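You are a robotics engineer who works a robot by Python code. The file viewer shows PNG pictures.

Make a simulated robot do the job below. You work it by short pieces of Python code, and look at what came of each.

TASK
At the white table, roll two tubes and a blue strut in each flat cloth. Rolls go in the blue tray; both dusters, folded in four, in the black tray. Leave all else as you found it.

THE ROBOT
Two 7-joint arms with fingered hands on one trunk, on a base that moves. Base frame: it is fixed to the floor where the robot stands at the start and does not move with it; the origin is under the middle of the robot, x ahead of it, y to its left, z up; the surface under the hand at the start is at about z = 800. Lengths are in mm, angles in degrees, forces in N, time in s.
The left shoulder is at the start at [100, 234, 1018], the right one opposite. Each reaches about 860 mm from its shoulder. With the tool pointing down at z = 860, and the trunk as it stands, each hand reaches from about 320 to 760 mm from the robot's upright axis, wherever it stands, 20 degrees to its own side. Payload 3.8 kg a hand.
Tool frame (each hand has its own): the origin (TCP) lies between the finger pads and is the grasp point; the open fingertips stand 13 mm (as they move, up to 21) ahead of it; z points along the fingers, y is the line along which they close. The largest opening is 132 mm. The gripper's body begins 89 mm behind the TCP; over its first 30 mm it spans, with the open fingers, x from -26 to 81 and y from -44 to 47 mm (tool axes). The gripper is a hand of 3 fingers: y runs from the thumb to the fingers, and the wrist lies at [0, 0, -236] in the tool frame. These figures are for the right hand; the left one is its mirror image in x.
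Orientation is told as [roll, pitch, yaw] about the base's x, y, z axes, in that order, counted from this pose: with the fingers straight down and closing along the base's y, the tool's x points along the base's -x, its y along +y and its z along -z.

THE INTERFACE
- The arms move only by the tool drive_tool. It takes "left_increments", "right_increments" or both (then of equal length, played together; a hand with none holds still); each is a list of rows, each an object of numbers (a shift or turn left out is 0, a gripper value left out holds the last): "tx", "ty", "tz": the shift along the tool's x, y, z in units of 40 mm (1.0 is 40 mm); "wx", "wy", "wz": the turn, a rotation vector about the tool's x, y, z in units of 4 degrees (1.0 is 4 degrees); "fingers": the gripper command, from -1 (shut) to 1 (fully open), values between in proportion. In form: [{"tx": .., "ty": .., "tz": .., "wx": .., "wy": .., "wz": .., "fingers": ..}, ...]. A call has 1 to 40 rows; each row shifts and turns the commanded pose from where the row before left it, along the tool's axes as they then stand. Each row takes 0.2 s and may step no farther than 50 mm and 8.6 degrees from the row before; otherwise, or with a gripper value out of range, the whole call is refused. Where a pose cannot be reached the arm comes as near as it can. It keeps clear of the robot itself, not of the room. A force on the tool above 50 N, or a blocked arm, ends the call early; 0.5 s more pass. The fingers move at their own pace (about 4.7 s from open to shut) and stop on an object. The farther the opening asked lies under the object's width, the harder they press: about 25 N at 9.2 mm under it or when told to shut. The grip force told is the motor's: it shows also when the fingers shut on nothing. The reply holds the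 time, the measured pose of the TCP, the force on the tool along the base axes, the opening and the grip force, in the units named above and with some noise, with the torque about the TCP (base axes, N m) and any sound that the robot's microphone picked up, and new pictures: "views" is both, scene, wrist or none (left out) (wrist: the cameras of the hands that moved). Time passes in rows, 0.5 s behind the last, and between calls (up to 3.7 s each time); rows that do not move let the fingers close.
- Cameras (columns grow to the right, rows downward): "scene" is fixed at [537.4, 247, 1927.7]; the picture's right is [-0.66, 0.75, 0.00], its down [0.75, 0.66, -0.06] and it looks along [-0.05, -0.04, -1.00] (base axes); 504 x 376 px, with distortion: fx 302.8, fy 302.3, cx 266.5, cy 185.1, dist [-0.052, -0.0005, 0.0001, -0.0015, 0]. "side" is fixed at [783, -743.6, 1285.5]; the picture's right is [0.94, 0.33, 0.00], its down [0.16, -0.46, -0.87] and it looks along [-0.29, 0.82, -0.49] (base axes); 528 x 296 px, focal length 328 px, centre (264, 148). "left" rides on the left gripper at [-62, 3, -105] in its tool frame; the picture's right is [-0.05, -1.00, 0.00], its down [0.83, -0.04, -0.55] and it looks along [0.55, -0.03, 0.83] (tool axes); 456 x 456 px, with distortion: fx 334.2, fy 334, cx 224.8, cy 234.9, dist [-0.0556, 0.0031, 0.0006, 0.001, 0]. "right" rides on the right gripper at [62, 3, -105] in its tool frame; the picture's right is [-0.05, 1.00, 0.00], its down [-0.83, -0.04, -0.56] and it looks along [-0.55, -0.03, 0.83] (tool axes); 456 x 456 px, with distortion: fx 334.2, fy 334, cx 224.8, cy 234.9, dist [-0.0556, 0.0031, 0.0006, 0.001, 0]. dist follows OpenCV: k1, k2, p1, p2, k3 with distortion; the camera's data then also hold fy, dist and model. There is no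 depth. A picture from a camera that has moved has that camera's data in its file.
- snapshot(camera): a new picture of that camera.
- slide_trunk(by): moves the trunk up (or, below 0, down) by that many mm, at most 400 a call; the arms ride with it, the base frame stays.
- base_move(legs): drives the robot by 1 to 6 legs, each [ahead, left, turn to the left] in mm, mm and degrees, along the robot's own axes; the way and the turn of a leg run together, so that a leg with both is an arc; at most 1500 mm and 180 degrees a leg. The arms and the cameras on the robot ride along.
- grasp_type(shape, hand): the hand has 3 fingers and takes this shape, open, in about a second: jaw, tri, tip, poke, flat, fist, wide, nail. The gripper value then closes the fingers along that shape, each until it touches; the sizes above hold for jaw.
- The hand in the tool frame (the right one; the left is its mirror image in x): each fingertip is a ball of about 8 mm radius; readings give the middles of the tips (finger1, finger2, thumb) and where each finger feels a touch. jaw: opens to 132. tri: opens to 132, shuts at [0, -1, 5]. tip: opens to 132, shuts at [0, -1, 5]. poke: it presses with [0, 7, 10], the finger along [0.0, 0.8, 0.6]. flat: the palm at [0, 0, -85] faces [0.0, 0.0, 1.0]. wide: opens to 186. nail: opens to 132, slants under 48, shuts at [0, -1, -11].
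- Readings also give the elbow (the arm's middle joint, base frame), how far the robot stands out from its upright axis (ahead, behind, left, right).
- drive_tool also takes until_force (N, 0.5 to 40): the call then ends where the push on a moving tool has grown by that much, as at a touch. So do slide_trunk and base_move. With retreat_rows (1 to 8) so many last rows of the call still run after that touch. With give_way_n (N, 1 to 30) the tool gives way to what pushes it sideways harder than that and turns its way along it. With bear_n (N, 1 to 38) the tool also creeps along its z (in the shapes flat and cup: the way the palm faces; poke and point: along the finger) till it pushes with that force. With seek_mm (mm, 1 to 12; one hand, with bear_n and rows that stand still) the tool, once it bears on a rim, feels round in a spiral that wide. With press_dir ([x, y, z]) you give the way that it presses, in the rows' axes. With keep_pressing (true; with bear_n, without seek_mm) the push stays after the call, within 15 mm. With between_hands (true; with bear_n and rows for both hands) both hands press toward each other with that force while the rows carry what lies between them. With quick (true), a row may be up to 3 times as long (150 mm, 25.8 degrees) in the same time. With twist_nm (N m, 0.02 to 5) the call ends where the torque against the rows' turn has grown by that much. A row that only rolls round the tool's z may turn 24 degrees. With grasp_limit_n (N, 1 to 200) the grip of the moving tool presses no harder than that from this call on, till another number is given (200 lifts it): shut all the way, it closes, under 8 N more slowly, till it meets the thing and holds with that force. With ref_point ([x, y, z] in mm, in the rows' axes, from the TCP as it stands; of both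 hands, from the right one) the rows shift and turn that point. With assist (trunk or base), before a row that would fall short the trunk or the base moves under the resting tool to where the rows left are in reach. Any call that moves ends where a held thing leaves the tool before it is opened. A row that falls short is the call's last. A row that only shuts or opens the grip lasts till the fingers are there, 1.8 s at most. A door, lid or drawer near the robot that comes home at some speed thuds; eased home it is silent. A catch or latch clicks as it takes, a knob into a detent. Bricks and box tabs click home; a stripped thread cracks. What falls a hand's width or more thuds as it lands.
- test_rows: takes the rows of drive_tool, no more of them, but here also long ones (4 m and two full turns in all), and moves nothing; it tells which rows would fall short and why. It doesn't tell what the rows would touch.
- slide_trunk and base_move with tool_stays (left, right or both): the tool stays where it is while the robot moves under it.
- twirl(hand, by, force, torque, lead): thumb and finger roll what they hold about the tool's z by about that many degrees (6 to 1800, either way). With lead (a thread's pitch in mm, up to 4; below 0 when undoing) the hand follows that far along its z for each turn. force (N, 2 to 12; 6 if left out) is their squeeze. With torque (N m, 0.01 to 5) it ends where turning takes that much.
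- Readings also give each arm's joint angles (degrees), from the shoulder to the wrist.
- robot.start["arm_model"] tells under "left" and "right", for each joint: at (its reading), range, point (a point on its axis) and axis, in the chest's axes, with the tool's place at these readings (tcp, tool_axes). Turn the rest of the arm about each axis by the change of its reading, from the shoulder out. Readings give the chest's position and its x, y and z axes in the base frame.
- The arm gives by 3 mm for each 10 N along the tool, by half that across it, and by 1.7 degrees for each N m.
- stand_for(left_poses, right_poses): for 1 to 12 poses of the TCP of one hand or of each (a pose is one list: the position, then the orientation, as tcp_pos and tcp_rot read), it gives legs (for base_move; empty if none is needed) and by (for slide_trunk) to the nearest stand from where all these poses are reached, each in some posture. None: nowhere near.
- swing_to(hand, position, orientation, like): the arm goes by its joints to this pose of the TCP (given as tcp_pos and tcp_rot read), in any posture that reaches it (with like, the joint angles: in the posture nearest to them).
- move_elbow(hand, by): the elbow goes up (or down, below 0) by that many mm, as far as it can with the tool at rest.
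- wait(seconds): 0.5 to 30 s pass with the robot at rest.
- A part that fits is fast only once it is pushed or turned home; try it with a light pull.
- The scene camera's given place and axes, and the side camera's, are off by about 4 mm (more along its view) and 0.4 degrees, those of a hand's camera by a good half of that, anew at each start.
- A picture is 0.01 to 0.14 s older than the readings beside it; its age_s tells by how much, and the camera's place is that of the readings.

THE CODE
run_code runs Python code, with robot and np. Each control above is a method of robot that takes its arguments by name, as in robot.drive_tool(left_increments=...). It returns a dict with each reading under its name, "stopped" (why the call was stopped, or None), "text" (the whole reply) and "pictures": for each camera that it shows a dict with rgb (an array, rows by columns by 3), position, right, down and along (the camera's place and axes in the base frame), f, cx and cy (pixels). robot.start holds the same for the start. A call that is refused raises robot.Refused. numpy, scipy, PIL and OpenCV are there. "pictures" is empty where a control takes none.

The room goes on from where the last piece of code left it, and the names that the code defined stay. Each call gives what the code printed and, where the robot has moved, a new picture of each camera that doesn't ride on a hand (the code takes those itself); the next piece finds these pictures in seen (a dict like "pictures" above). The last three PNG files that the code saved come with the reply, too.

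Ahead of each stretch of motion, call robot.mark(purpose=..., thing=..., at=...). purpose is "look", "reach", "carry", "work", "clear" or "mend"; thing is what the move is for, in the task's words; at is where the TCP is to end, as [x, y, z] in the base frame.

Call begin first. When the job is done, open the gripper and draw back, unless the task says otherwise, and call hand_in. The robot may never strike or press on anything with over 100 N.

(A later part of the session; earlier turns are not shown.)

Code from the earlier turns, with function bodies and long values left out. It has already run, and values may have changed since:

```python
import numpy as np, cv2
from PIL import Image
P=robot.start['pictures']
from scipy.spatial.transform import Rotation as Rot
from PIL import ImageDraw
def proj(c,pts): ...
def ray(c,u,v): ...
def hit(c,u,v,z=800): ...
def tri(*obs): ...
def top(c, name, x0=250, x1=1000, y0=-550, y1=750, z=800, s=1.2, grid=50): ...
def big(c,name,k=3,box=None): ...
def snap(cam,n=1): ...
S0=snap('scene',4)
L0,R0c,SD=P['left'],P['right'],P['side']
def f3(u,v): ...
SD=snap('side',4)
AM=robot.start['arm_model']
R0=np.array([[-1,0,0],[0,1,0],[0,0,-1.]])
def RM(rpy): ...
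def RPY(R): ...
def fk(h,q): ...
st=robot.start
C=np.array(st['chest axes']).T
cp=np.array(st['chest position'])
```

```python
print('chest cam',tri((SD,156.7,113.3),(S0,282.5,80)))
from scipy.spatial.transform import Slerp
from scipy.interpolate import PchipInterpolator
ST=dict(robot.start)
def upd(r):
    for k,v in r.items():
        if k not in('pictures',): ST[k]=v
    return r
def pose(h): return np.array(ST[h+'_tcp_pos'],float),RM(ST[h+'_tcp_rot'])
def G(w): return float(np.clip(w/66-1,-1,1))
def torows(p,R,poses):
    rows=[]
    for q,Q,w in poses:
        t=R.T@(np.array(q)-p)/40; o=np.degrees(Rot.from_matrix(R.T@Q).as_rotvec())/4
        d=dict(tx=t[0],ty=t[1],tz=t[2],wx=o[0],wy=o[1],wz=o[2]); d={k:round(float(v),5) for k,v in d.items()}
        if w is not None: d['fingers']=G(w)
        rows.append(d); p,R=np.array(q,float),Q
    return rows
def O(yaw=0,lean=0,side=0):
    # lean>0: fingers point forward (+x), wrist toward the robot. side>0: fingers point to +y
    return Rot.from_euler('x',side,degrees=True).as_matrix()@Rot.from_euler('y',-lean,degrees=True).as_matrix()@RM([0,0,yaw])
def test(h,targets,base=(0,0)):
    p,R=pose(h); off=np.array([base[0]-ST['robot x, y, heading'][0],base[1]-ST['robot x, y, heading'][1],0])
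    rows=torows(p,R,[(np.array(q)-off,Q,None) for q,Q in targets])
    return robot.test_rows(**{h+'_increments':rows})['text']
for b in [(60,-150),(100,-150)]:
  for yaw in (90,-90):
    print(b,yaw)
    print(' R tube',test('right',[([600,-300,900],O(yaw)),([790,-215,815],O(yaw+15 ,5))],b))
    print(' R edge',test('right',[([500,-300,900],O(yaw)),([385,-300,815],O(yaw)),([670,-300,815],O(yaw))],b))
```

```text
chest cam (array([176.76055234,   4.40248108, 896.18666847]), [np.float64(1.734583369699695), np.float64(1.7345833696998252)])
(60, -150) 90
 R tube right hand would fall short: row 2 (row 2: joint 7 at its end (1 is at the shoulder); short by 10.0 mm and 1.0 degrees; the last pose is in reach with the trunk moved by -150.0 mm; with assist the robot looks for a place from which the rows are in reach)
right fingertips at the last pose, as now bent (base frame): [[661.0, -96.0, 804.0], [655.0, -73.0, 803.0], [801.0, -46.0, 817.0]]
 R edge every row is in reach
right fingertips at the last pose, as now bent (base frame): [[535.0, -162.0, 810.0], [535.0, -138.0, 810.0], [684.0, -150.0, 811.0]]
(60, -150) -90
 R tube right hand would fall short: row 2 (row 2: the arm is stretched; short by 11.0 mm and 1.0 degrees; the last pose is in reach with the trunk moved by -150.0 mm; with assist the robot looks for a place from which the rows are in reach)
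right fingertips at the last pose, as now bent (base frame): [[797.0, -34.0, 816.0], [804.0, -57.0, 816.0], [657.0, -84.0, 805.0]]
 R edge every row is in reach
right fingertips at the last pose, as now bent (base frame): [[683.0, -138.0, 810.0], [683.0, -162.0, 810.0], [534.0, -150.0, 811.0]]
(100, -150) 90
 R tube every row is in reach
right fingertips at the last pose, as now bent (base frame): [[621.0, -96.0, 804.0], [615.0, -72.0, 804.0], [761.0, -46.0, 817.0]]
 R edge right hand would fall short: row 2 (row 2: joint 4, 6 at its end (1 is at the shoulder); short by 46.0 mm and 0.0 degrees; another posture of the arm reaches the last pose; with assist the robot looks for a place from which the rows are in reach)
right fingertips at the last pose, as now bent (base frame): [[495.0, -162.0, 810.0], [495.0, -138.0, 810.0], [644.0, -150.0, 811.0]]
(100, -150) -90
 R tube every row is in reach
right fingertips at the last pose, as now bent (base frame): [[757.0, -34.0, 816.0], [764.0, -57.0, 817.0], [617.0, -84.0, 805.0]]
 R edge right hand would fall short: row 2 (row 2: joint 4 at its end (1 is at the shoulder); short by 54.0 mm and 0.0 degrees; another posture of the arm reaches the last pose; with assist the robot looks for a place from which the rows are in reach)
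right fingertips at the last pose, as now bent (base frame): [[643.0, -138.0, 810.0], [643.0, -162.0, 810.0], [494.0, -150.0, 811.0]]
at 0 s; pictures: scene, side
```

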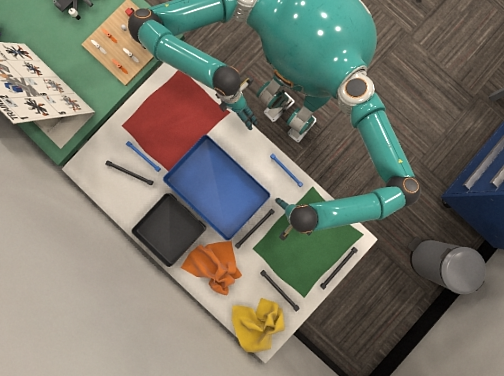

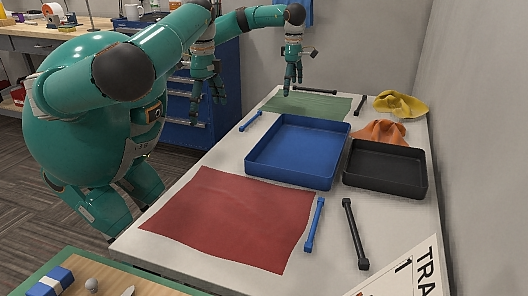

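```python
L0=snap('left',3); R0c=snap('right',3)
a=top(L0,None,340,600,150,420,810,3,0)
top(L0,'a.png',340,600,150,420,810,3,20)
top(S0,'b.png',340,760,150,420,810,3,20)
top(R0c,'c.png',340,860,-400,150,810,2,20)
for u,v in[(1165,400),(1270,30)]: print('tray foot',hit(L0,*f3(u,v),802))
for u,v in[(1250,480),(1340,220)]: print('tray rim',hit(L0,*f3(u,v),845))
```

```text
tray foot [505.5855839  244.64721303 802.        ]
tray foot [571.52423574 245.13151854 802.        ]
tray rim [504.86458841 247.40581954 845.        ]
tray rim [546.36028479 247.73445279 845.        ]
at 0 s; pictures: a.png, b.png, c.png
```

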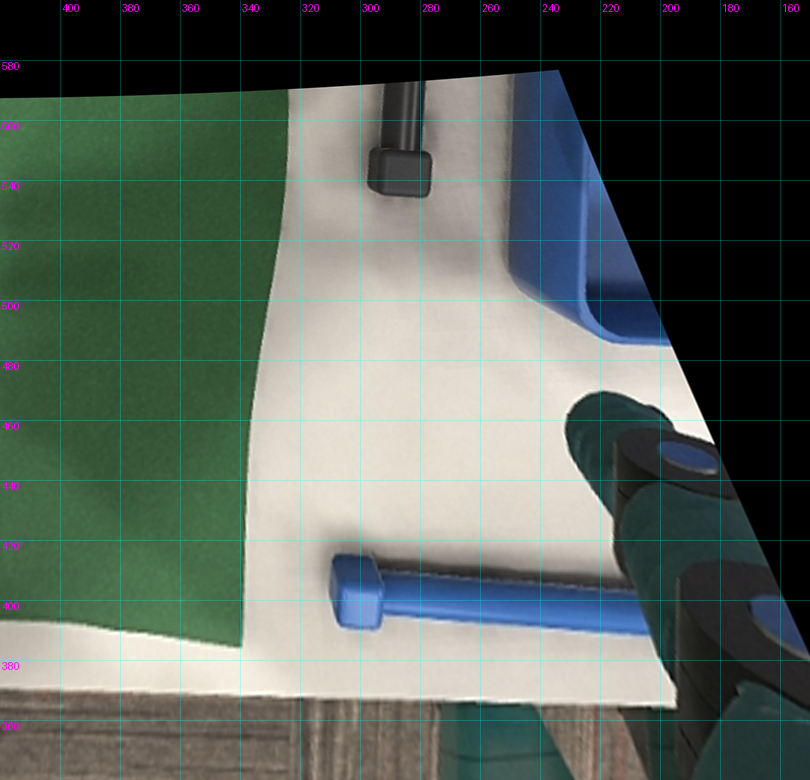

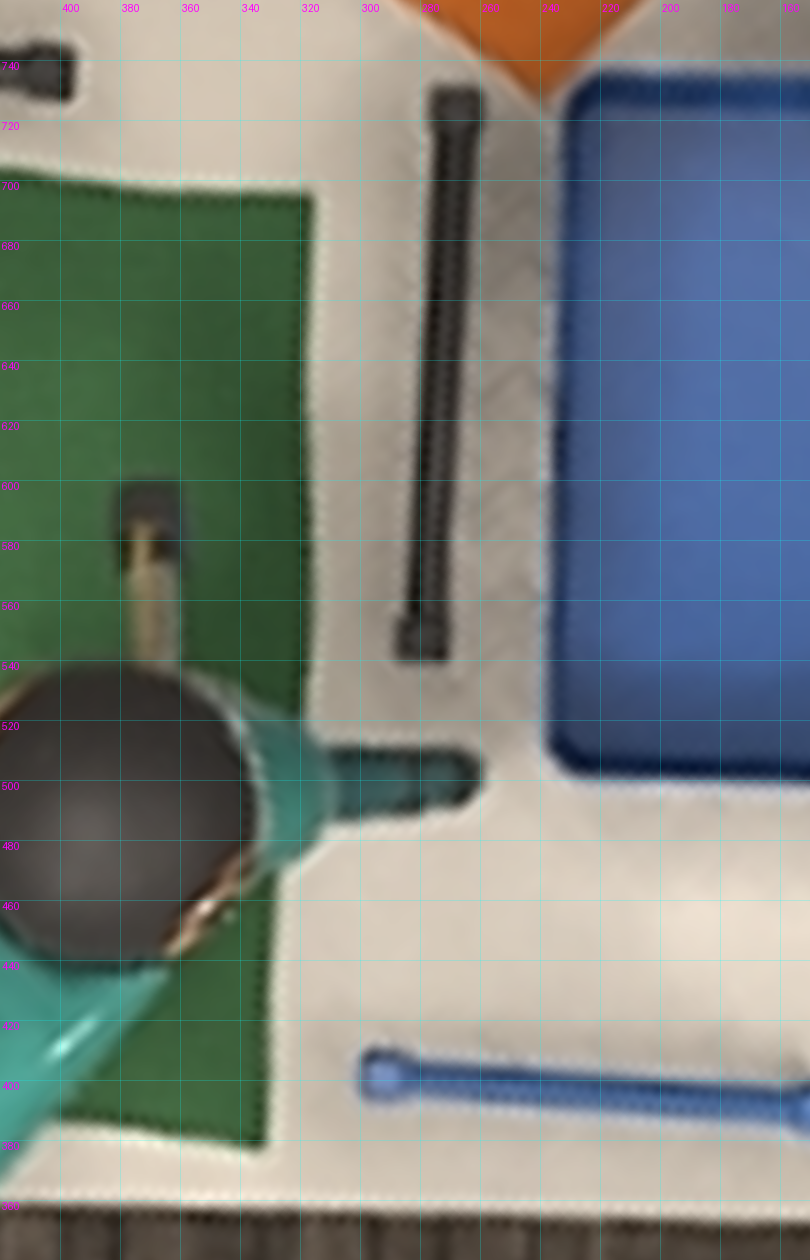

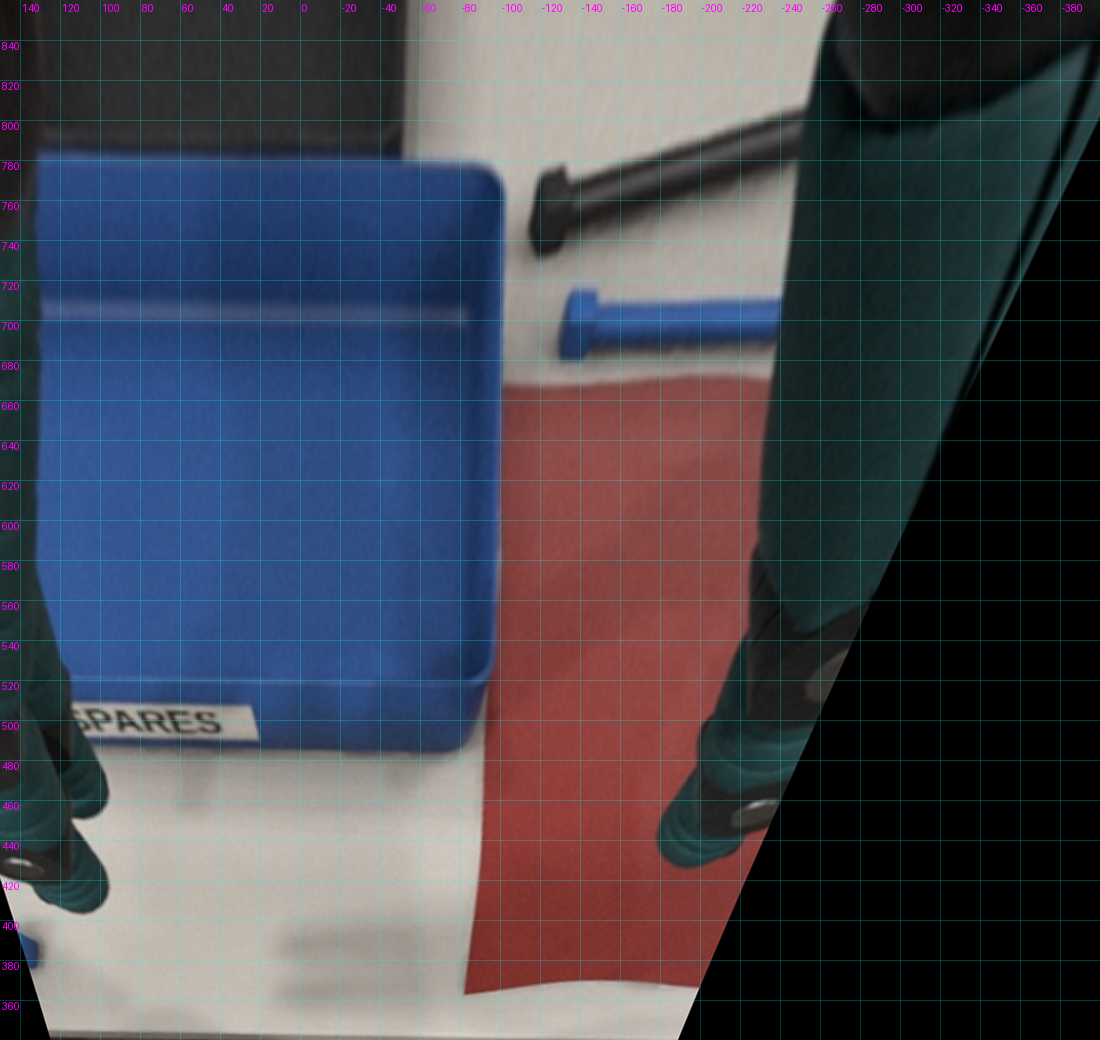

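```python
def test(h,targets,base=(0,0),show=True):
    p,R=pose(h); off=np.array([base[0]-ST['robot x, y, heading'][0],base[1]-ST['robot x, y, heading'][1],0])
    rows=torows(p,R,[(np.array(q)-off,Q,None) for q,Q in targets])
    return robot.test_rows(**{h+'_increments':rows})['text'].split('\n')[0]
for b in [(80,-170),(80,-200),(70,-170)]:
  for yaw in (90,-90):
    print(b,yaw)
    print(' R',test('right',[([700,-240,900],O(yaw)),([783,-205,820],O(yaw+16,8)),([480,-225,830],O(yaw)),([705,-220,820],O(yaw)),([385,-295,820],O(yaw)),([520,-295,880],O(yaw)),([670,-295,820],O(yaw)),([430,-295,820],O(yaw))],b))
    print(' L',test('left',[([700,100,900],O(yaw)),([480,-225,830],O(yaw)),([385,-155,820],O(yaw)),([520,-155,880],O(yaw)),([670,-155,820],O(yaw)),([430,-155,820],O(yaw))],b))
```

```text
(80, -170) 90
 R right hand would fall short: row 5 (row 5: joint 4, 6 at its end (1 is at the shoulder); short by 11.0 mm and 0.0 degrees; another posture of the arm reaches the last pose; with assist the robot looks for a place from which the rows are in reach)
 L left hand would fall short: row 2, 3, 4, 6 (row 2: the arm would meet the other arm; short by 64.0 mm and 0.0 degrees; the last pose is in reach with the trunk moved by -150.0 mm; with assist the robot looks for a place from which the rows are in reach)
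(80, -170) -90
 R right hand would fall short: row 5 (row 5: joint 4 at its end (1 is at the shoulder); short by 16.0 mm and 0.0 degrees; another posture of the arm reaches the last pose; with assist the robot looks for a place from which the rows are in reach)
 L left hand would fall short: row 2, 3, 4, 6 (row 2: the arm would meet the other arm; short by 64.0 mm and 0.0 degrees; the last pose is in reach with the trunk moved by -150.0 mm; with assist the robot looks for a place from which the rows are in reach)
(80, -200) 90
 R every row is in reach
 L left hand would fall short: row 2, 3, 4, 6 (row 2: the arm would meet the other arm; short by 56.0 mm and 0.0 degrees; the last pose is in reach with the trunk moved by -50.0 mm; with assist the robot looks for a place from which the rows are in reach)
(80, -200) -90
 R every row is in reach
 L left hand would fall short: row 2, 3, 4, 6 (row 2: the arm would meet the other arm; short by 55.0 mm and 0.0 degrees; the last pose is in reach with the trunk moved by -50.0 mm; with assist the robot looks for a place from which the rows are in reach)
(70, -170) 90
 R every row is in reach
 L left hand would fall short: row 2, 3, 4, 6 (row 2: the arm would meet the other arm; short by 48.0 mm and 0.0 degrees; the last pose is in reach with the trunk moved by 100.0 mm; with assist the robot looks for a place from which the rows are in reach)
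(70, -170) -90
 R every row is in reach
 L left hand would fall short: row 2, 3, 4, 6 (row 2: the arm would meet the other arm; short by 48.0 mm and 0.0 degrees; the last pose is in reach with the trunk moved by 100.0 mm; with assist the robot looks for a place from which the rows are in reach)
at 0 s; pictures: scene, side
```

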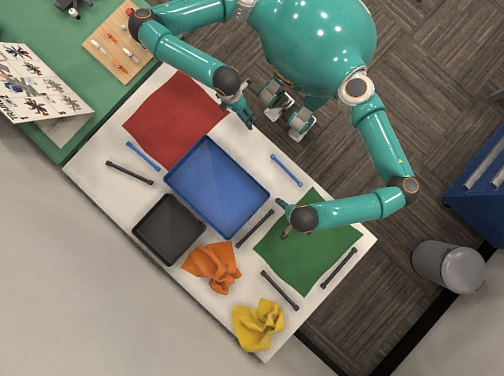

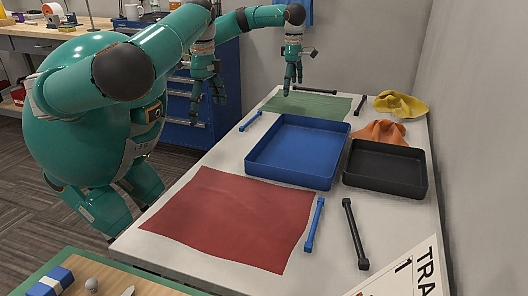

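```python
def plan(h,wps,v=36,wv=7.0,n=None,start=None):
    """wps: list of (pos,R,width or None). smooth path with eased ends"""
    p0,Ra=start if start else pose(h)
    Ps=[p0]+[np.array(w[0],float) for w in wps]; Rs=[Ra]+[w[1] for w in wps]
    d=[max(np.linalg.norm(Ps[i+1]-Ps[i])/v,np.degrees(Rot.from_matrix(Rs[i].T@Rs[i+1]).magnitude())/wv,0.05) for i in range(len(wps))]
    s=np.concatenate([[0],np.cumsum(d)])
    need=int(np.ceil(s[-1]))+1
    if n is None: return need
    fp=PchipInterpolator(s,np.array(Ps)); fr=Slerp(s,Rot.from_matrix(np.array(Rs)))
    wts=np.ones(n)
    if n>=4: wts[0]=wts[-1]=0.5
    ss=np.minimum(np.cumsum(wts)/wts.sum()*s[-1],s[-1])
    out=[]
    for t in ss:
        i=min(max(np.searchsorted(s,t-1e-9)-1,0),len(wps)-1)
        out.append((fp(t),fr(t).as_matrix(),wps[i][2] if len(wps[i])>2 else None))
    return out
def show(r,hs=('left','right')):
    if r.get('stopped'): print('STOPPED',r['stopped'])
    for h in hs:
        print(h,'p',r[h+'_tcp_pos'],'rot',r[h+'_tcp_rot'],'F',r[h+'_wrist_force'],'w',r[h+'_width'],'gf',r[h+'_gripper_force'],'q',np.round(r[h+'_joint angles']).astype(int).tolist())
    known=('time_s','left_','right_','trunk','robot x','stands','chest')
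    for l in r['text'].split('\n'):
        if not l.startswith(known): print('  >',l)
def mkrows(L,R,v,wv,n,hold):
    D={h:w for h,w in(('left',L),('right',R)) if w}
    N=max([plan(h,w,v,wv) for h,w in D.items()]+[n or 1])
    while True:
        rows={h:torows(*pose(h),plan(h,w,v,wv,N)) for h,w in D.items()}
        ok=all(np.linalg.norm([r['tx'],r['ty'],r['tz']])*40<49.5 and np.linalg.norm([r['wx'],r['wy'],r['wz']])*4<8.5 for rr in rows.values() for r in rr)
        if ok: break
        N+=1
    return {h+'_increments':r+[{}]*hold for h,r in rows.items()},tuple(D)
def go(L=None,R=None,v=36,wv=7.0,n=None,hold=0,dry=False,force=False,**kw):
    a,hs=mkrows(L,R,v,wv,n,hold)
    N=len(next(iter(a.values())))
    assert N<=40,N
    t=robot.test_rows(**a)['text']
    if dry: print(N,'rows:',t.split('\n')[0] if 'short' not in t else t); return
    if 'fall short' in t and not force: print('NOT MOVED',t); raise RuntimeError('short')
    r=upd(robot.drive_tool(**a,**kw)); show(r,hs); return r
def grip(L=None,R=None,n=1,**kw):
    a={h+'_increments':[{'fingers':G(w)}]*n for h,w in(('left',L),('right',R)) if w is not None}
    r=upd(robot.drive_tool(**a,**kw)); show(r,[k.split('_')[0] for k in a]); return r
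robot.mark(purpose='reach',thing='tube beside the blue tray',at=[634,281,820])
r=go(L=[([632,292,880],O(-4,0,-10),32)],R=[([672,-35,900],O(100,6),36)],n=17)
print(r['left_fingertips'],r['right_fingertips'])
L1=snap('left',2); big(L1,'a.png',2); top(L1,'b.png',500,740,180,380,809,4,20)
```

```text
left p [631.3, 291.8, 880.0] rot [-9.7, -0.5, -3.9] F [-0.1, 0.0, 0.1] w 31.1 gf 0.2 q [116, 69, -68, 67, -77, 95, -68]
right p [672.2, -35.4, 900.3] rot [-5.6, 1.2, 100.0] F [-0.2, -0.3, -0.2] w 36.8 gf 0.0 q [129, 31, -71, 46, 89, -97, -146]
  > left joints allow a turn about the tool's z of: [100.0, -240.0]
  > right joints allow a turn about the tool's z of: [310.0, -20.0]
[[-11.4, 23.2, 4.7], [11.8, 23.1, 5.3], [-0.4, -25.1, 3.6]] [[11.6, 25.8, 5.5], [-12.2, 25.9, 5.1], [-0.6, -27.0, 4.3]]
at 4 s; pictures: scene, side, a.png, b.png
```

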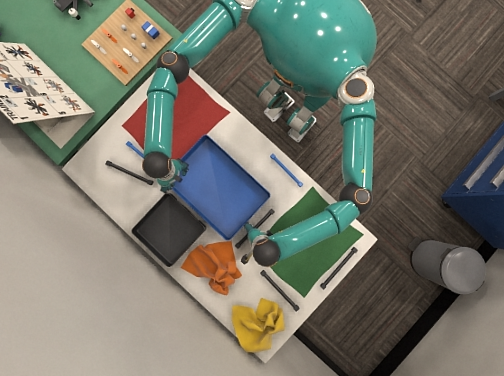

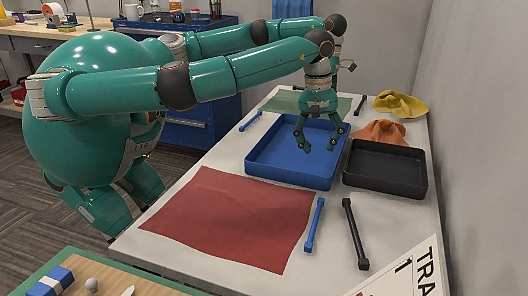

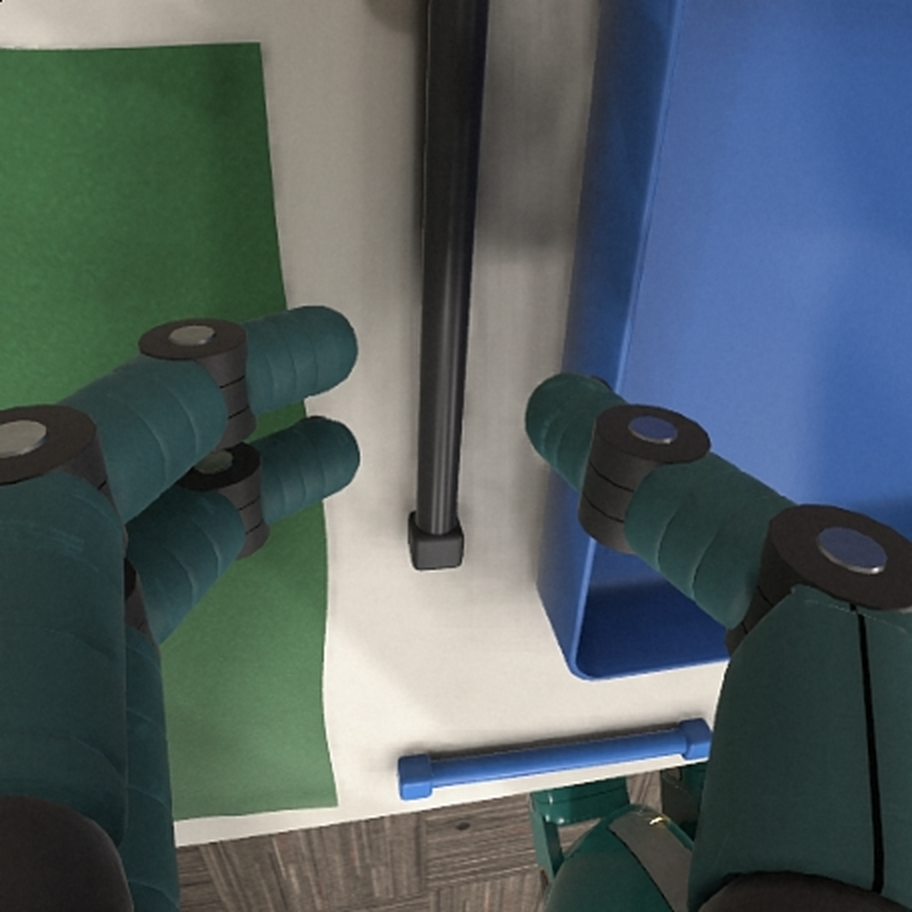

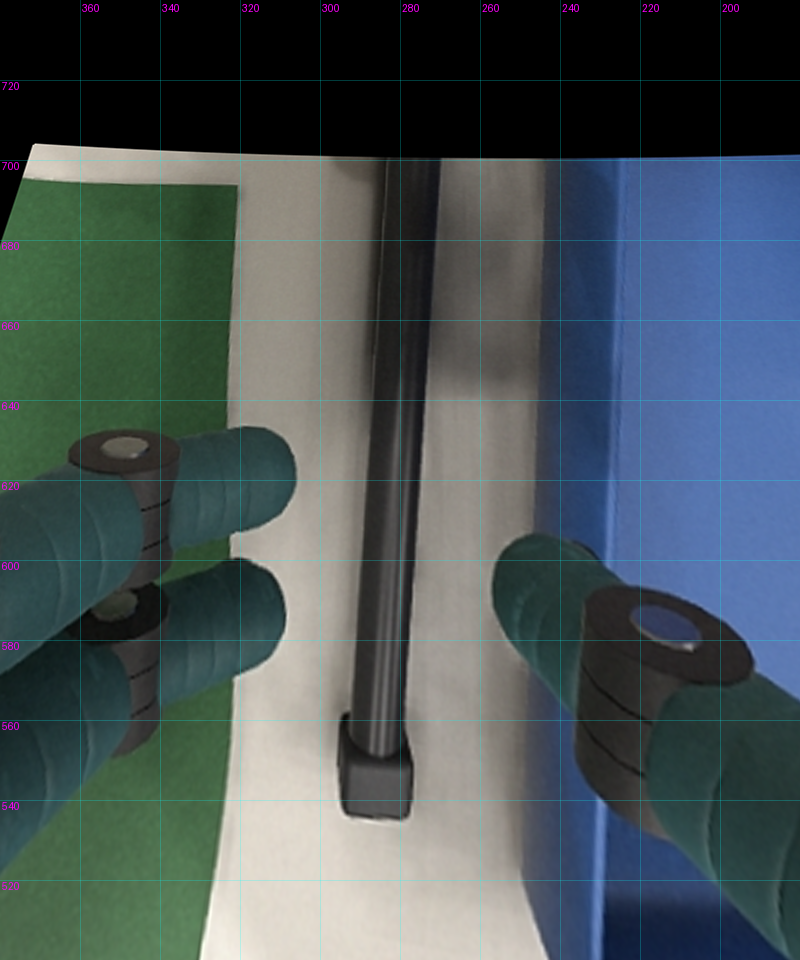

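```python
def f2(u,v): return ((u+.5)/2-.5,(v+.5)/2-.5)
def intool(c,h,u,v,xp):
    p,R=pose(h); o=R.T@(c['position']-p); d=R.T@ray(c,u,v); return (o+d*(xp-o[0])/d[0]).round(1)
for nm,uv,xp in[('tip inner',(527,415),0),('dist',(655,430),-9),('dist outer',(708,440),-9),('mid',(850,550),-10),('mid inner',(762,540),-10),('f dist',(192,335),-21),('f dist outer',(140,340),-21),('f mid',(20,437),-22)]:
    print(nm,intool(L1,'left',*f2(*uv),xp))
for z in (840,845,850):
    print(z,hit(L1,*f2(645,200),z),hit(L1,*f2(578,660),z))
print('foot',hit(L1,*f2(580,200),801),hit(L1,*f2(537,580),801))
print(tri((L1,*f2(580,670)),(L0,*f3(1270,490))))
print(tri((L1,*f2(337,806)),(L0,*f3(681,852))))
print('tube',hit(L1,*f2(457,10),809),hit(L1,*f2(448,260),809),hit(L1,*f2(437,510),809))
```

```text
tip inner [  0.  -14.8  10.3]
dist [ -9.  -33.1  -9.4]
dist outer [ -9.  -41.2 -11.9]
mid [-10.  -50.5 -40. ]
mid inner [-10.  -39.3 -38.5]
f dist [-21.   41.6  -6.7]
f dist outer [-21.   48.8  -9.3]
f mid [-22.   50.7 -40. ]
840 [662.36154923 241.48523416 840.        ] [513.93840748 243.25376707 840.        ]
845 [663.47790445 243.83848682 845.        ] [520.25894018 245.54500946 845.        ]
850 [664.59425967 246.19173948 850.        ] [526.57947288 247.83625185 850.        ]
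foot [654.48854302 242.07651489 801.        ] [515.60885866 246.67111932 801.        ]
(array([499.89532123, 237.91245293, 834.38281172]), [np.float64(1.3781302736397978), np.float64(1.3781302736397876)])
(array([369.8083445 , 339.2218701 , 793.62316325]), [np.float64(0.8702266745349534), np.float64(0.8702266745349017)])
tube [698.73864224 276.97037967 809.        ] [642.82353232 280.1008753  809.        ] [561.16306352 285.4619809  809.        ]
at 4 s; pictures: none, as the robot has not moved
```

```python
def line(h,vec,n,w=None):
    p,R=pose(h); return torows(p,R,[(p+np.array(vec,float)*(i+1)/n,R,w) for i in range(n)])
def touch(hs,dz=25,step=2.5,f=3,back=0):
    n=int(np.ceil(dz/step)); a={}
    for h in hs:
        a[h+'_increments']=line(h,[0,0,-dz],n)+(line(h,[0,0,back],1) if back else [])
    kw=dict(retreat_rows=1) if back else {}
    r=upd(robot.drive_tool(**a,until_force=f,**kw)); show(r,hs); return r
go(L=[([634,287.5,845],O(-3.6,0,-13),24),([634,285,829],O(-3.6,0,-13),24)],v=20)
r=touch(['left'],20,2,3)
print(r['text'])
big(snap('left'),'a.png',2)
```

```text
left p [634.3, 284.3, 828.7] rot [-13.3, -0.7, -3.4] F [0.3, -0.3, 0.2] w 23.9 gf 0.0 q [109, 69, -67, 68, -76, 89, -68]
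  > left joints allow a turn about the tool's z of: [100.0, -240.0]
STOPPED stopped in row 10 (left hand): the force on the tool changed by as much as was asked; the commanded pose now lies on the row's line, as far along as the tool got
left p [635.0, 285.0, 814.2] rot [-13.2, -0.8, -3.5] F [0.5, 0.0, 1.0] w 24.4 gf 0.0 q [109, 69, -69, 68, -75, 86, -69]
  > left joints allow a turn about the tool's z of: [100.0, -240.0]
  > stopped in row 10 (left hand): the force on the tool changed by as much as was asked; the commanded pose now lies on the row's line, as far along as the tool got
time_s: 7.7
left_tcp_pos: [635.0, 285.0, 814.2]
left_tcp_rot: [-13.2, -0.8, -3.5]
left_wrist_force: [0.5, 0.0, 1.0]
left_wrist_torque: [-0.01, 0.06, 0.0]
left_width: 24.4
left_gripper_force: 0.0
left_shape: jaw
left_fingertips: [[-12.1, 20.0, 5.1], [11.3, 19.9, 4.5], [-0.1, -21.6, 3.5]]
left_touch: [-, [16.5, 19.1, 13.9], -]
left_joint angles: [108.8, 69.0, -69.3, 68.5, -75.4, 86.3, -69.1]
left_elbow: [353.0, 437.1, 1033.1]
right_tcp_pos: [672.0, -35.4, 900.3]
right_tcp_rot: [-5.7, 1.1, 99.9]
right_wrist_force: [-0.1, 0.0, 0.0]
right_wrist_torque: [0.0, -0.01, 0.01]
right_width: 36.8
right_gripper_force: 0.1
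right_shape: jaw
right_fingertips: [[11.6, 25.8, 5.5], [-12.2, 25.9, 5.1], [-0.6, -27.0, 4.3]]
right_joint angles: [129.2, 30.8, -71.2, 46.1, 88.6, -96.7, -146.3]
right_elbow: [419.2, -218.1, 1079.1]
left joints allow a turn about the tool's z of: [100.0, -240.0]
trunk travel left (down, up): [-314.0, 167.0]
robot x, y, heading: [-1.1, 0.3, -0.4]
stands out: [740.0, 290.0, 500.0, 300.0]
chest position: [52.5, -0.2, 1014.8]
chest axes: [[0.8513, 0.0, -0.5247], [0.0001, 1.0, 0.0001], [0.5247, -0.0001, 0.8513]]
stopped in row 10 (left hand): the force on the tool changed by as much as was asked; the commanded pose now lies on the row's line, as far along as the tool got
at 8 s; pictures: scene, side, a.png
```

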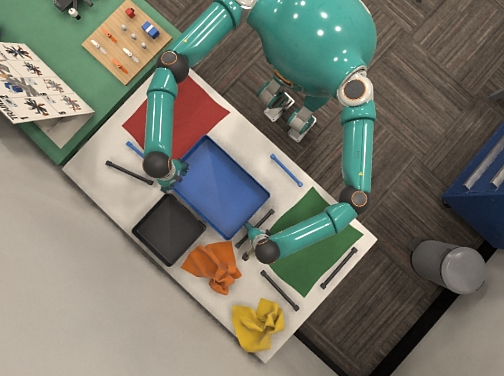

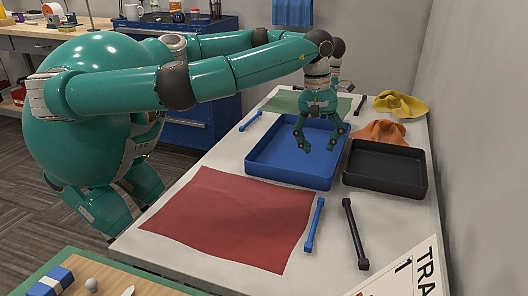

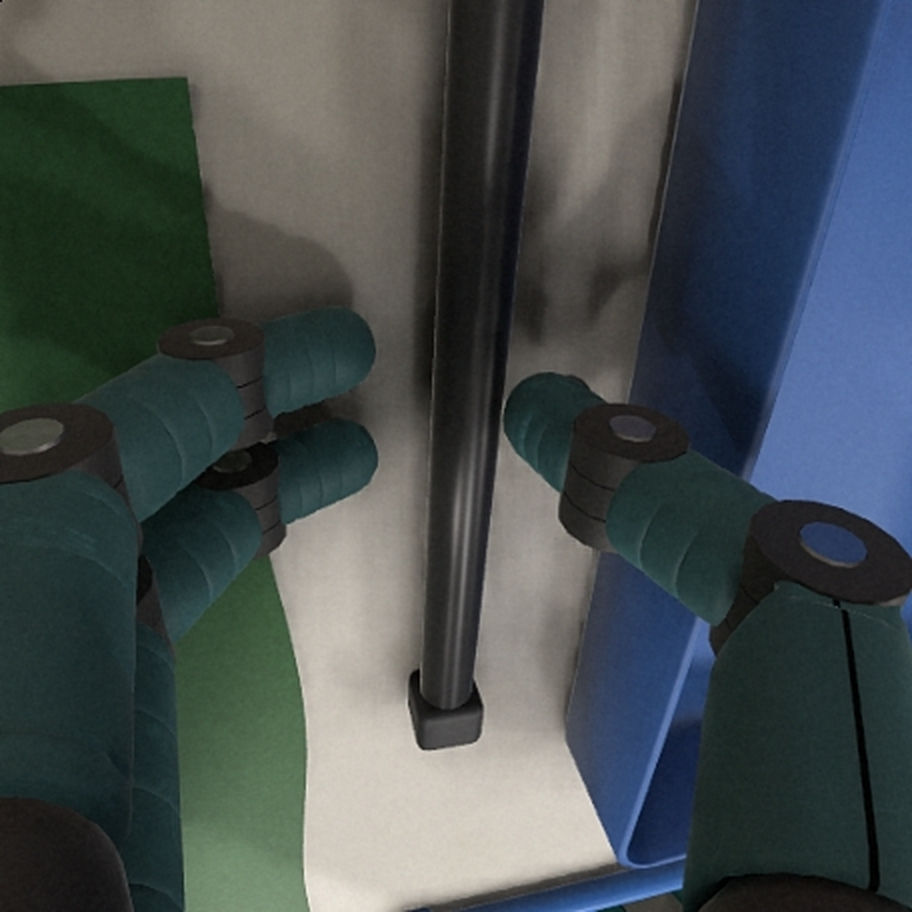

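```python
r=grip(L=0,n=1,grasp_limit_n=12)
print([l for l in r['text'].split('\n') if 'touch' in l or 'tips' in l])
robot.mark(purpose='carry',thing='tube to the red cloth',at=[470,-222,812])
go(L=[([634,289,835],O(-3.6,0,-13),None),([632,295,870],O(-3.6,0,-10),None)],v=20)
big(snap('left'),'a.png',2)
```

```text
left p [635.0, 285.3, 813.9] rot [-13.3, -0.8, -3.4] F [0.0, 0.2, 0.3] w 8.8 gf 11.7 q [109, 69, -69, 68, -75, 86, -69]
  > left joints allow a turn about the tool's z of: [100.0, -240.0]
['left_fingertips: [[-11.9, 12.3, 5.4], [12.4, 12.1, 4.7], [0.6, -11.9, 3.7]]', 'left_touch: [[-11.8, 7.3, 6.9], [10.9, 6.3, 6.9], [-0.1, -6.8, 7.2]]', 'right_fingertips: [[11.6, 25.8, 5.5], [-12.2, 25.9, 5.1], [-0.6, -27.0, 4.3]]']
left p [631.8, 295.1, 869.9] rot [-10.0, -0.7, -3.8] F [0.0, 0.0, -0.4] w 9.2 gf 4.9 q [115, 70, -69, 68, -77, 94, -68]
  > left joints allow a turn about the tool's z of: [100.0, -240.0]
at 10 s; pictures: scene, side, a.png
```

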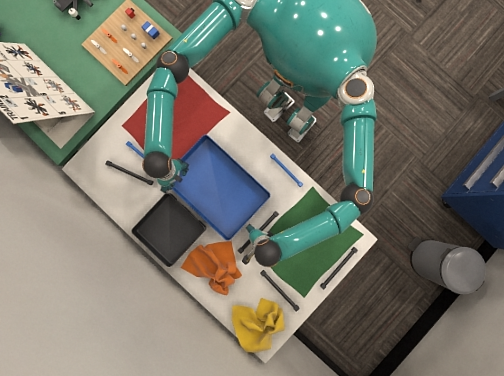

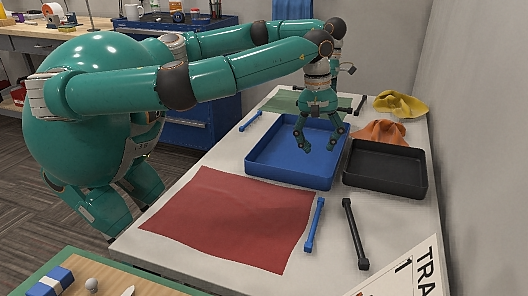

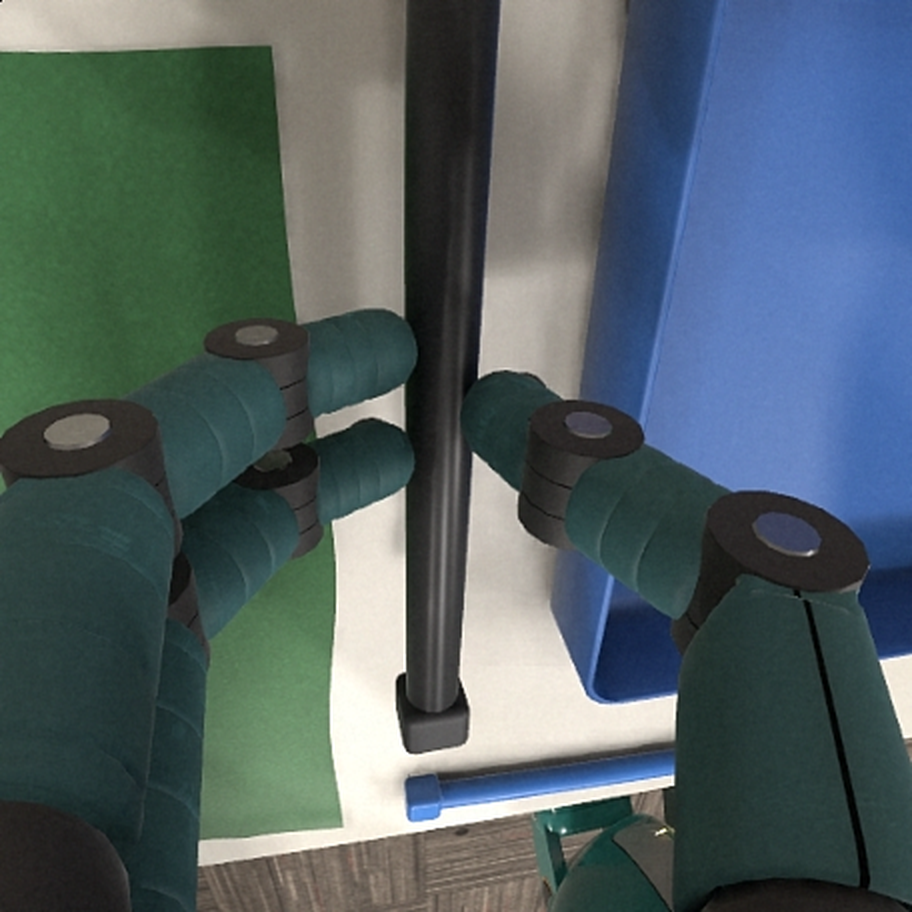

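```python
print(ST['left_touch'] if 'left_touch' in ST else None)
r=go(L=[([600,260,895],O(15,2,-8),None),([450,60,895],O(90,13),None)])
print(r['left_touch'])
r=upd(robot.base_move(legs=[[80,-195,0]])); show(r); print(r['robot x, y, heading'],r['left_touch'])
L2=snap('left',2);R2=snap('right',2)
big(L2,'a.png',2);big(R2,'b.png',2)
```

```text
[[-12.3, 6.8, 7.0], [10.9, 5.8, 8.0], [-0.1, -5.9, 7.2]]
left p [449.7, 59.6, 894.4] rot [-13.3, -0.1, 89.9] F [0.1, -0.3, -0.7] w 9.2 gf 5.2 q [131, 58, -74, 121, -85, 91, 93]
  > left joints allow a turn about the tool's z of: [260.0, -80.0]
[[-12.1, 7.4, 6.8], [11.1, 6.4, 7.7], [0.0, -6.1, 7.0]]
left p [529.8, -134.6, 894.1] rot [-13.2, 0.0, 90.0] F [0.2, 0.2, -0.6] w 9.4 gf 5.2 q [131, 58, -74, 121, -85, 90, 93]
right p [752.0, -228.9, 900.0] rot [-5.7, 1.1, 100.1] F [0.3, -0.3, 0.0] w 36.8 gf 0.1 q [129, 31, -71, 46, 89, -97, -146]
[78.6, -195.8, 0.5] [[-11.9, 7.4, 7.0], [10.7, 5.7, 6.2], [-0.1, -6.0, 6.4]]
at 16 s; pictures: scene, side, a.png, b.png
```

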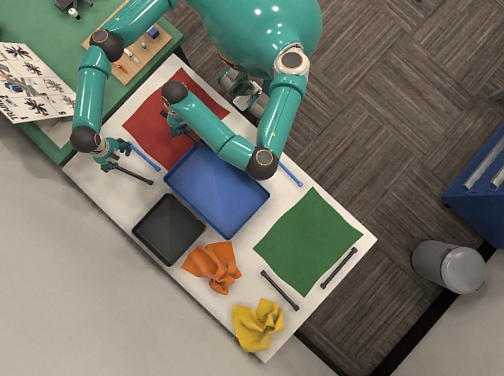

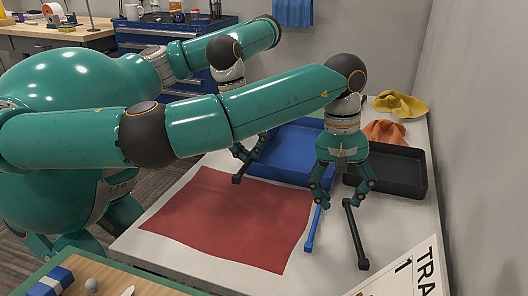

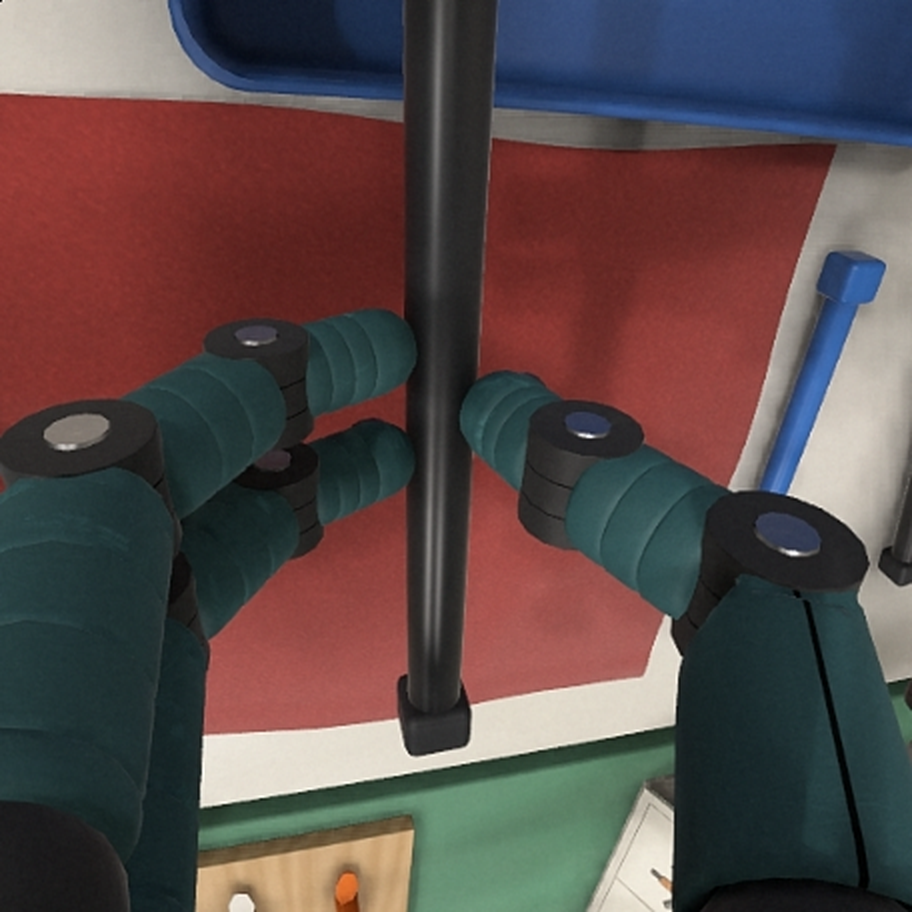

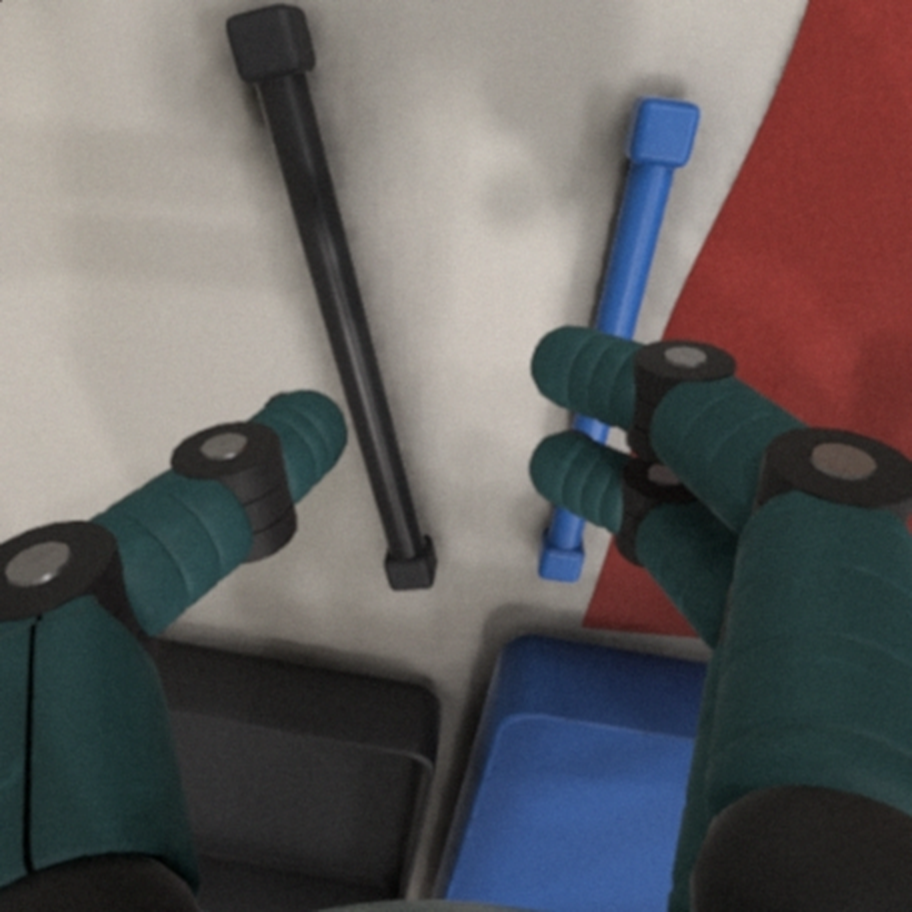

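```python
ZT=797
top(L2,'a.png',340,860,-400,-40,798,2,20)
top(R2,'b.png',600,880,-380,-60,805,3,20)
top(S0,'c.png',340,860,-400,-40,798,2,20)
print('far-left corner L',hit(L2,*f2(836,146),798),'R',hit(R2,*f2(583,625),798),'far right L',hit(L2,*f2(643,677),798))
print('tube',hit(R2,*f2(279,85),806),hit(R2,*f2(407,545),806))
print('strut',hit(R2,*f2(651,170),805),hit(R2,*f2(567,535),805))
p,R=pose('left'); 
# held tube: near cap inner face
print('held',intool(L2,'left',*f2(434,712),0))
```

```text
far-left corner L [677.98934793 -95.19975562 798.        ] R [687.55985243 -89.28946467 798.        ] far right L [ 667.96060983 -351.61205186  798.        ]
tube [ 813.67612013 -275.16376211  806.        ] [ 764.96578735 -124.20805537  806.        ]
strut [ 710.79319571 -267.54183439  805.        ] [ 706.18283918 -140.43723667  805.        ]
held [  0.    1.8 -58.6]
at 16 s; pictures: a.png, b.png, c.png
```

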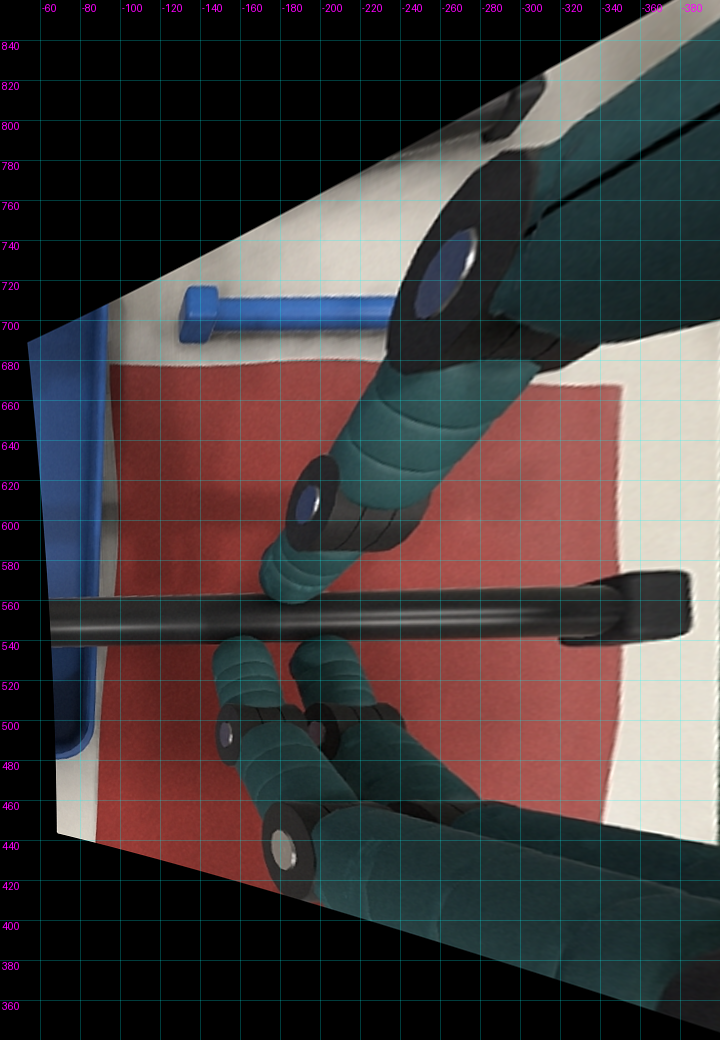

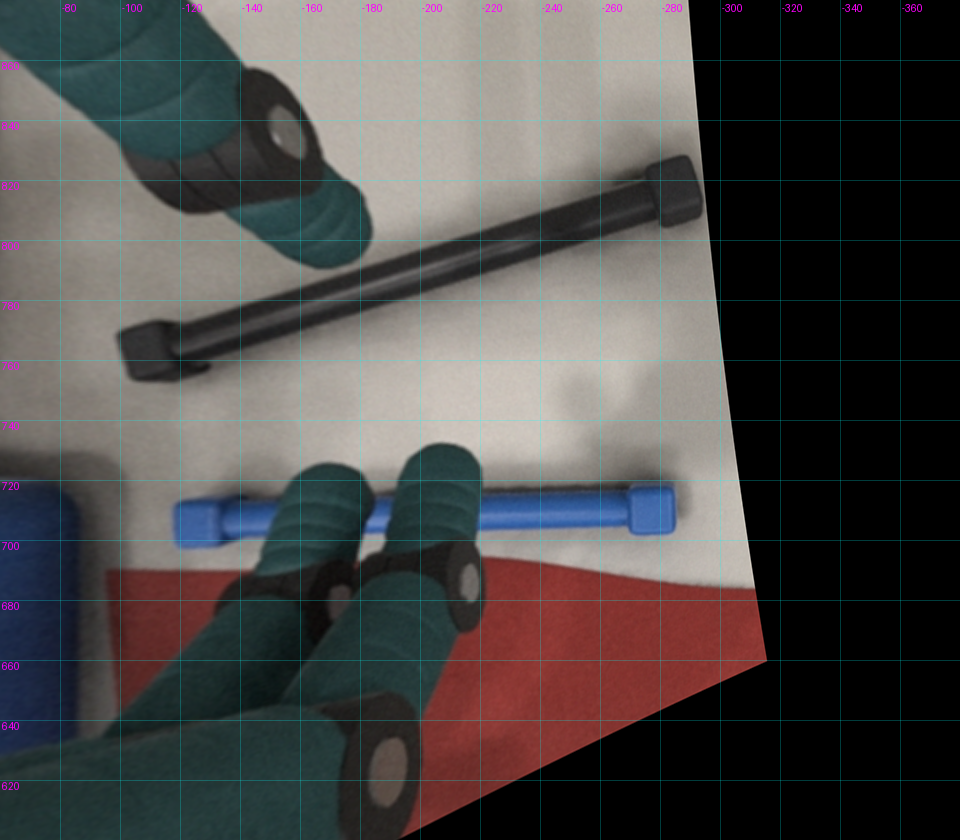

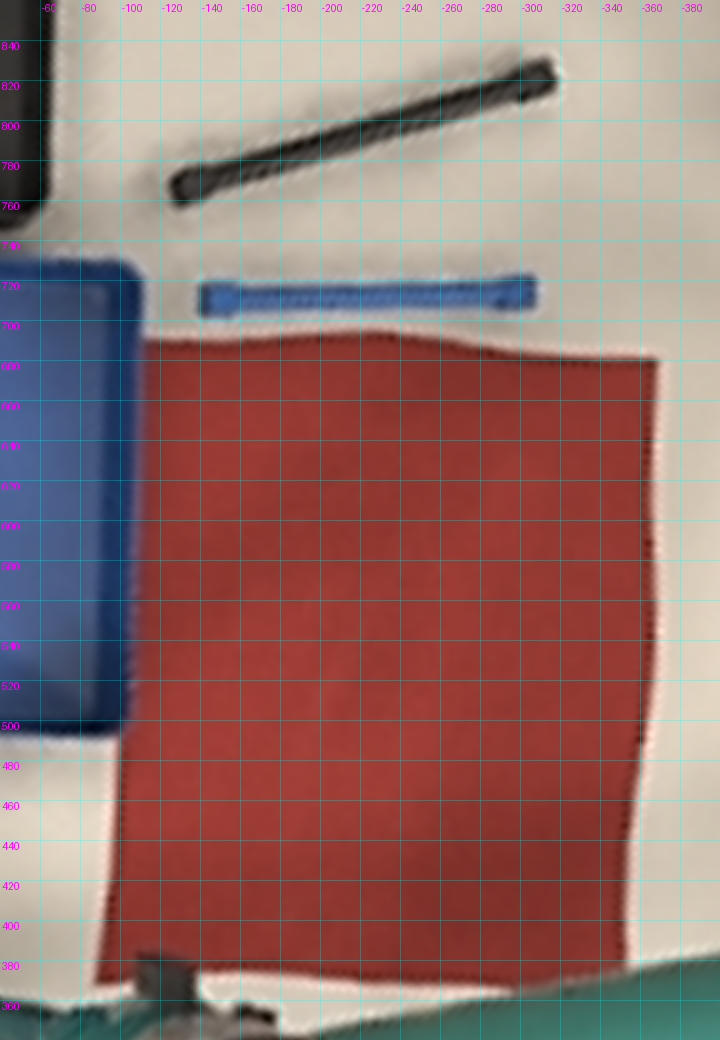

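```python
def O2(yaw,tilt): return Rot.from_euler('z',yaw-90,degrees=True).as_matrix()@O(90,tilt)
for t in (4,6,8,10,12): print(t,test('right',[([788,-200,813],O2(107.9,t))],ST['robot x, y, heading'][:2])[:120])
go(L=[([480,-205,875],O2(88,13),None),([468,-215,832],O2(88,13),None)],R=[([780,-203,865],O2(107.9,10),32),([787,-200.3,830],O2(107.9,10),32)],dry=True)
```

```text
4 right hand would fall short: row 1 (row 1: joint 7 at its end (1 is at the shoulder); short by 20.0 mm and 2.0 degrees; 
6 every row is in reach
8 every row is in reach
10 every row is in reach
12 every row is in reach
5 rows: every row is in reach
at 16 s; pictures: scene, side
```

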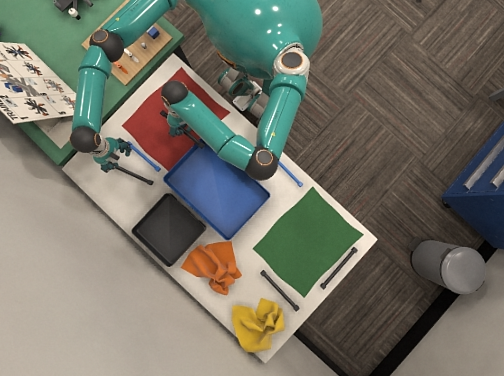

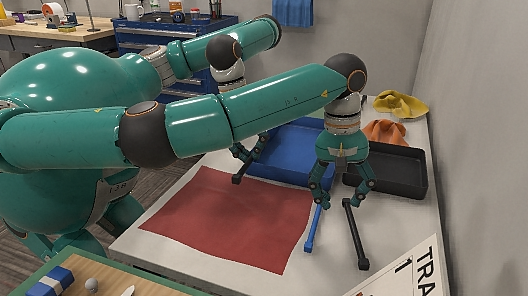

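```python
go(L=[([480,-205,875],O2(88,13),None),([468,-215,826],O2(88,13),None)],R=[([780,-203,865],O2(107.9,7),30),([787.5,-200.3,828],O2(107.9,7),30)],v=25)
r=touch(['left'],16,2,2); print(r['left_touch'])
R3=snap('right',2); big(R3,'b.png',2); big(snap('left'),'a.png',2)
top(R3,'c.png',680,860,-300,-80,806,4,20)
```

```text
left p [468.2, -215.5, 826.1] rot [-12.9, 0.1, 88.1] F [0.1, -0.4, -0.2] w 9.4 gf 4.8 q [130, 40, -80, 124, -93, 87, 110]
right p [787.7, -201.3, 827.2] rot [-6.9, 0.2, 107.6] F [0.1, -0.4, 0.0] w 28.8 gf 0.1 q [126, 16, -71, 20, 85, -88, -166]
  > left joints allow a turn about the tool's z of: [280.0, -60.0]
  > right joints allow a turn about the tool's z of: [340.0, 0.0]
STOPPED stopped in row 8 (left hand): the force on the tool changed by as much as was asked; the commanded pose now lies on the row's line, as far along as the tool got
left p [468.2, -215.7, 815.4] rot [-12.9, 0.2, 88.0] F [-0.1, -0.2, 0.9] w 9.9 gf 5.6 q [128, 40, -81, 124, -95, 86, 110]
  > left joints allow a turn about the tool's z of: [280.0, -60.0]
  > stopped in row 8 (left hand): the force on the tool changed by as much as was asked; the commanded pose now lies on the row's line, as far along as the tool got
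[[-12.1, 7.5, 7.3], [10.9, 6.9, 6.3], [-0.3, -7.0, 7.3]]
at 20 s; pictures: scene, side, b.png, a.png, c.png
```

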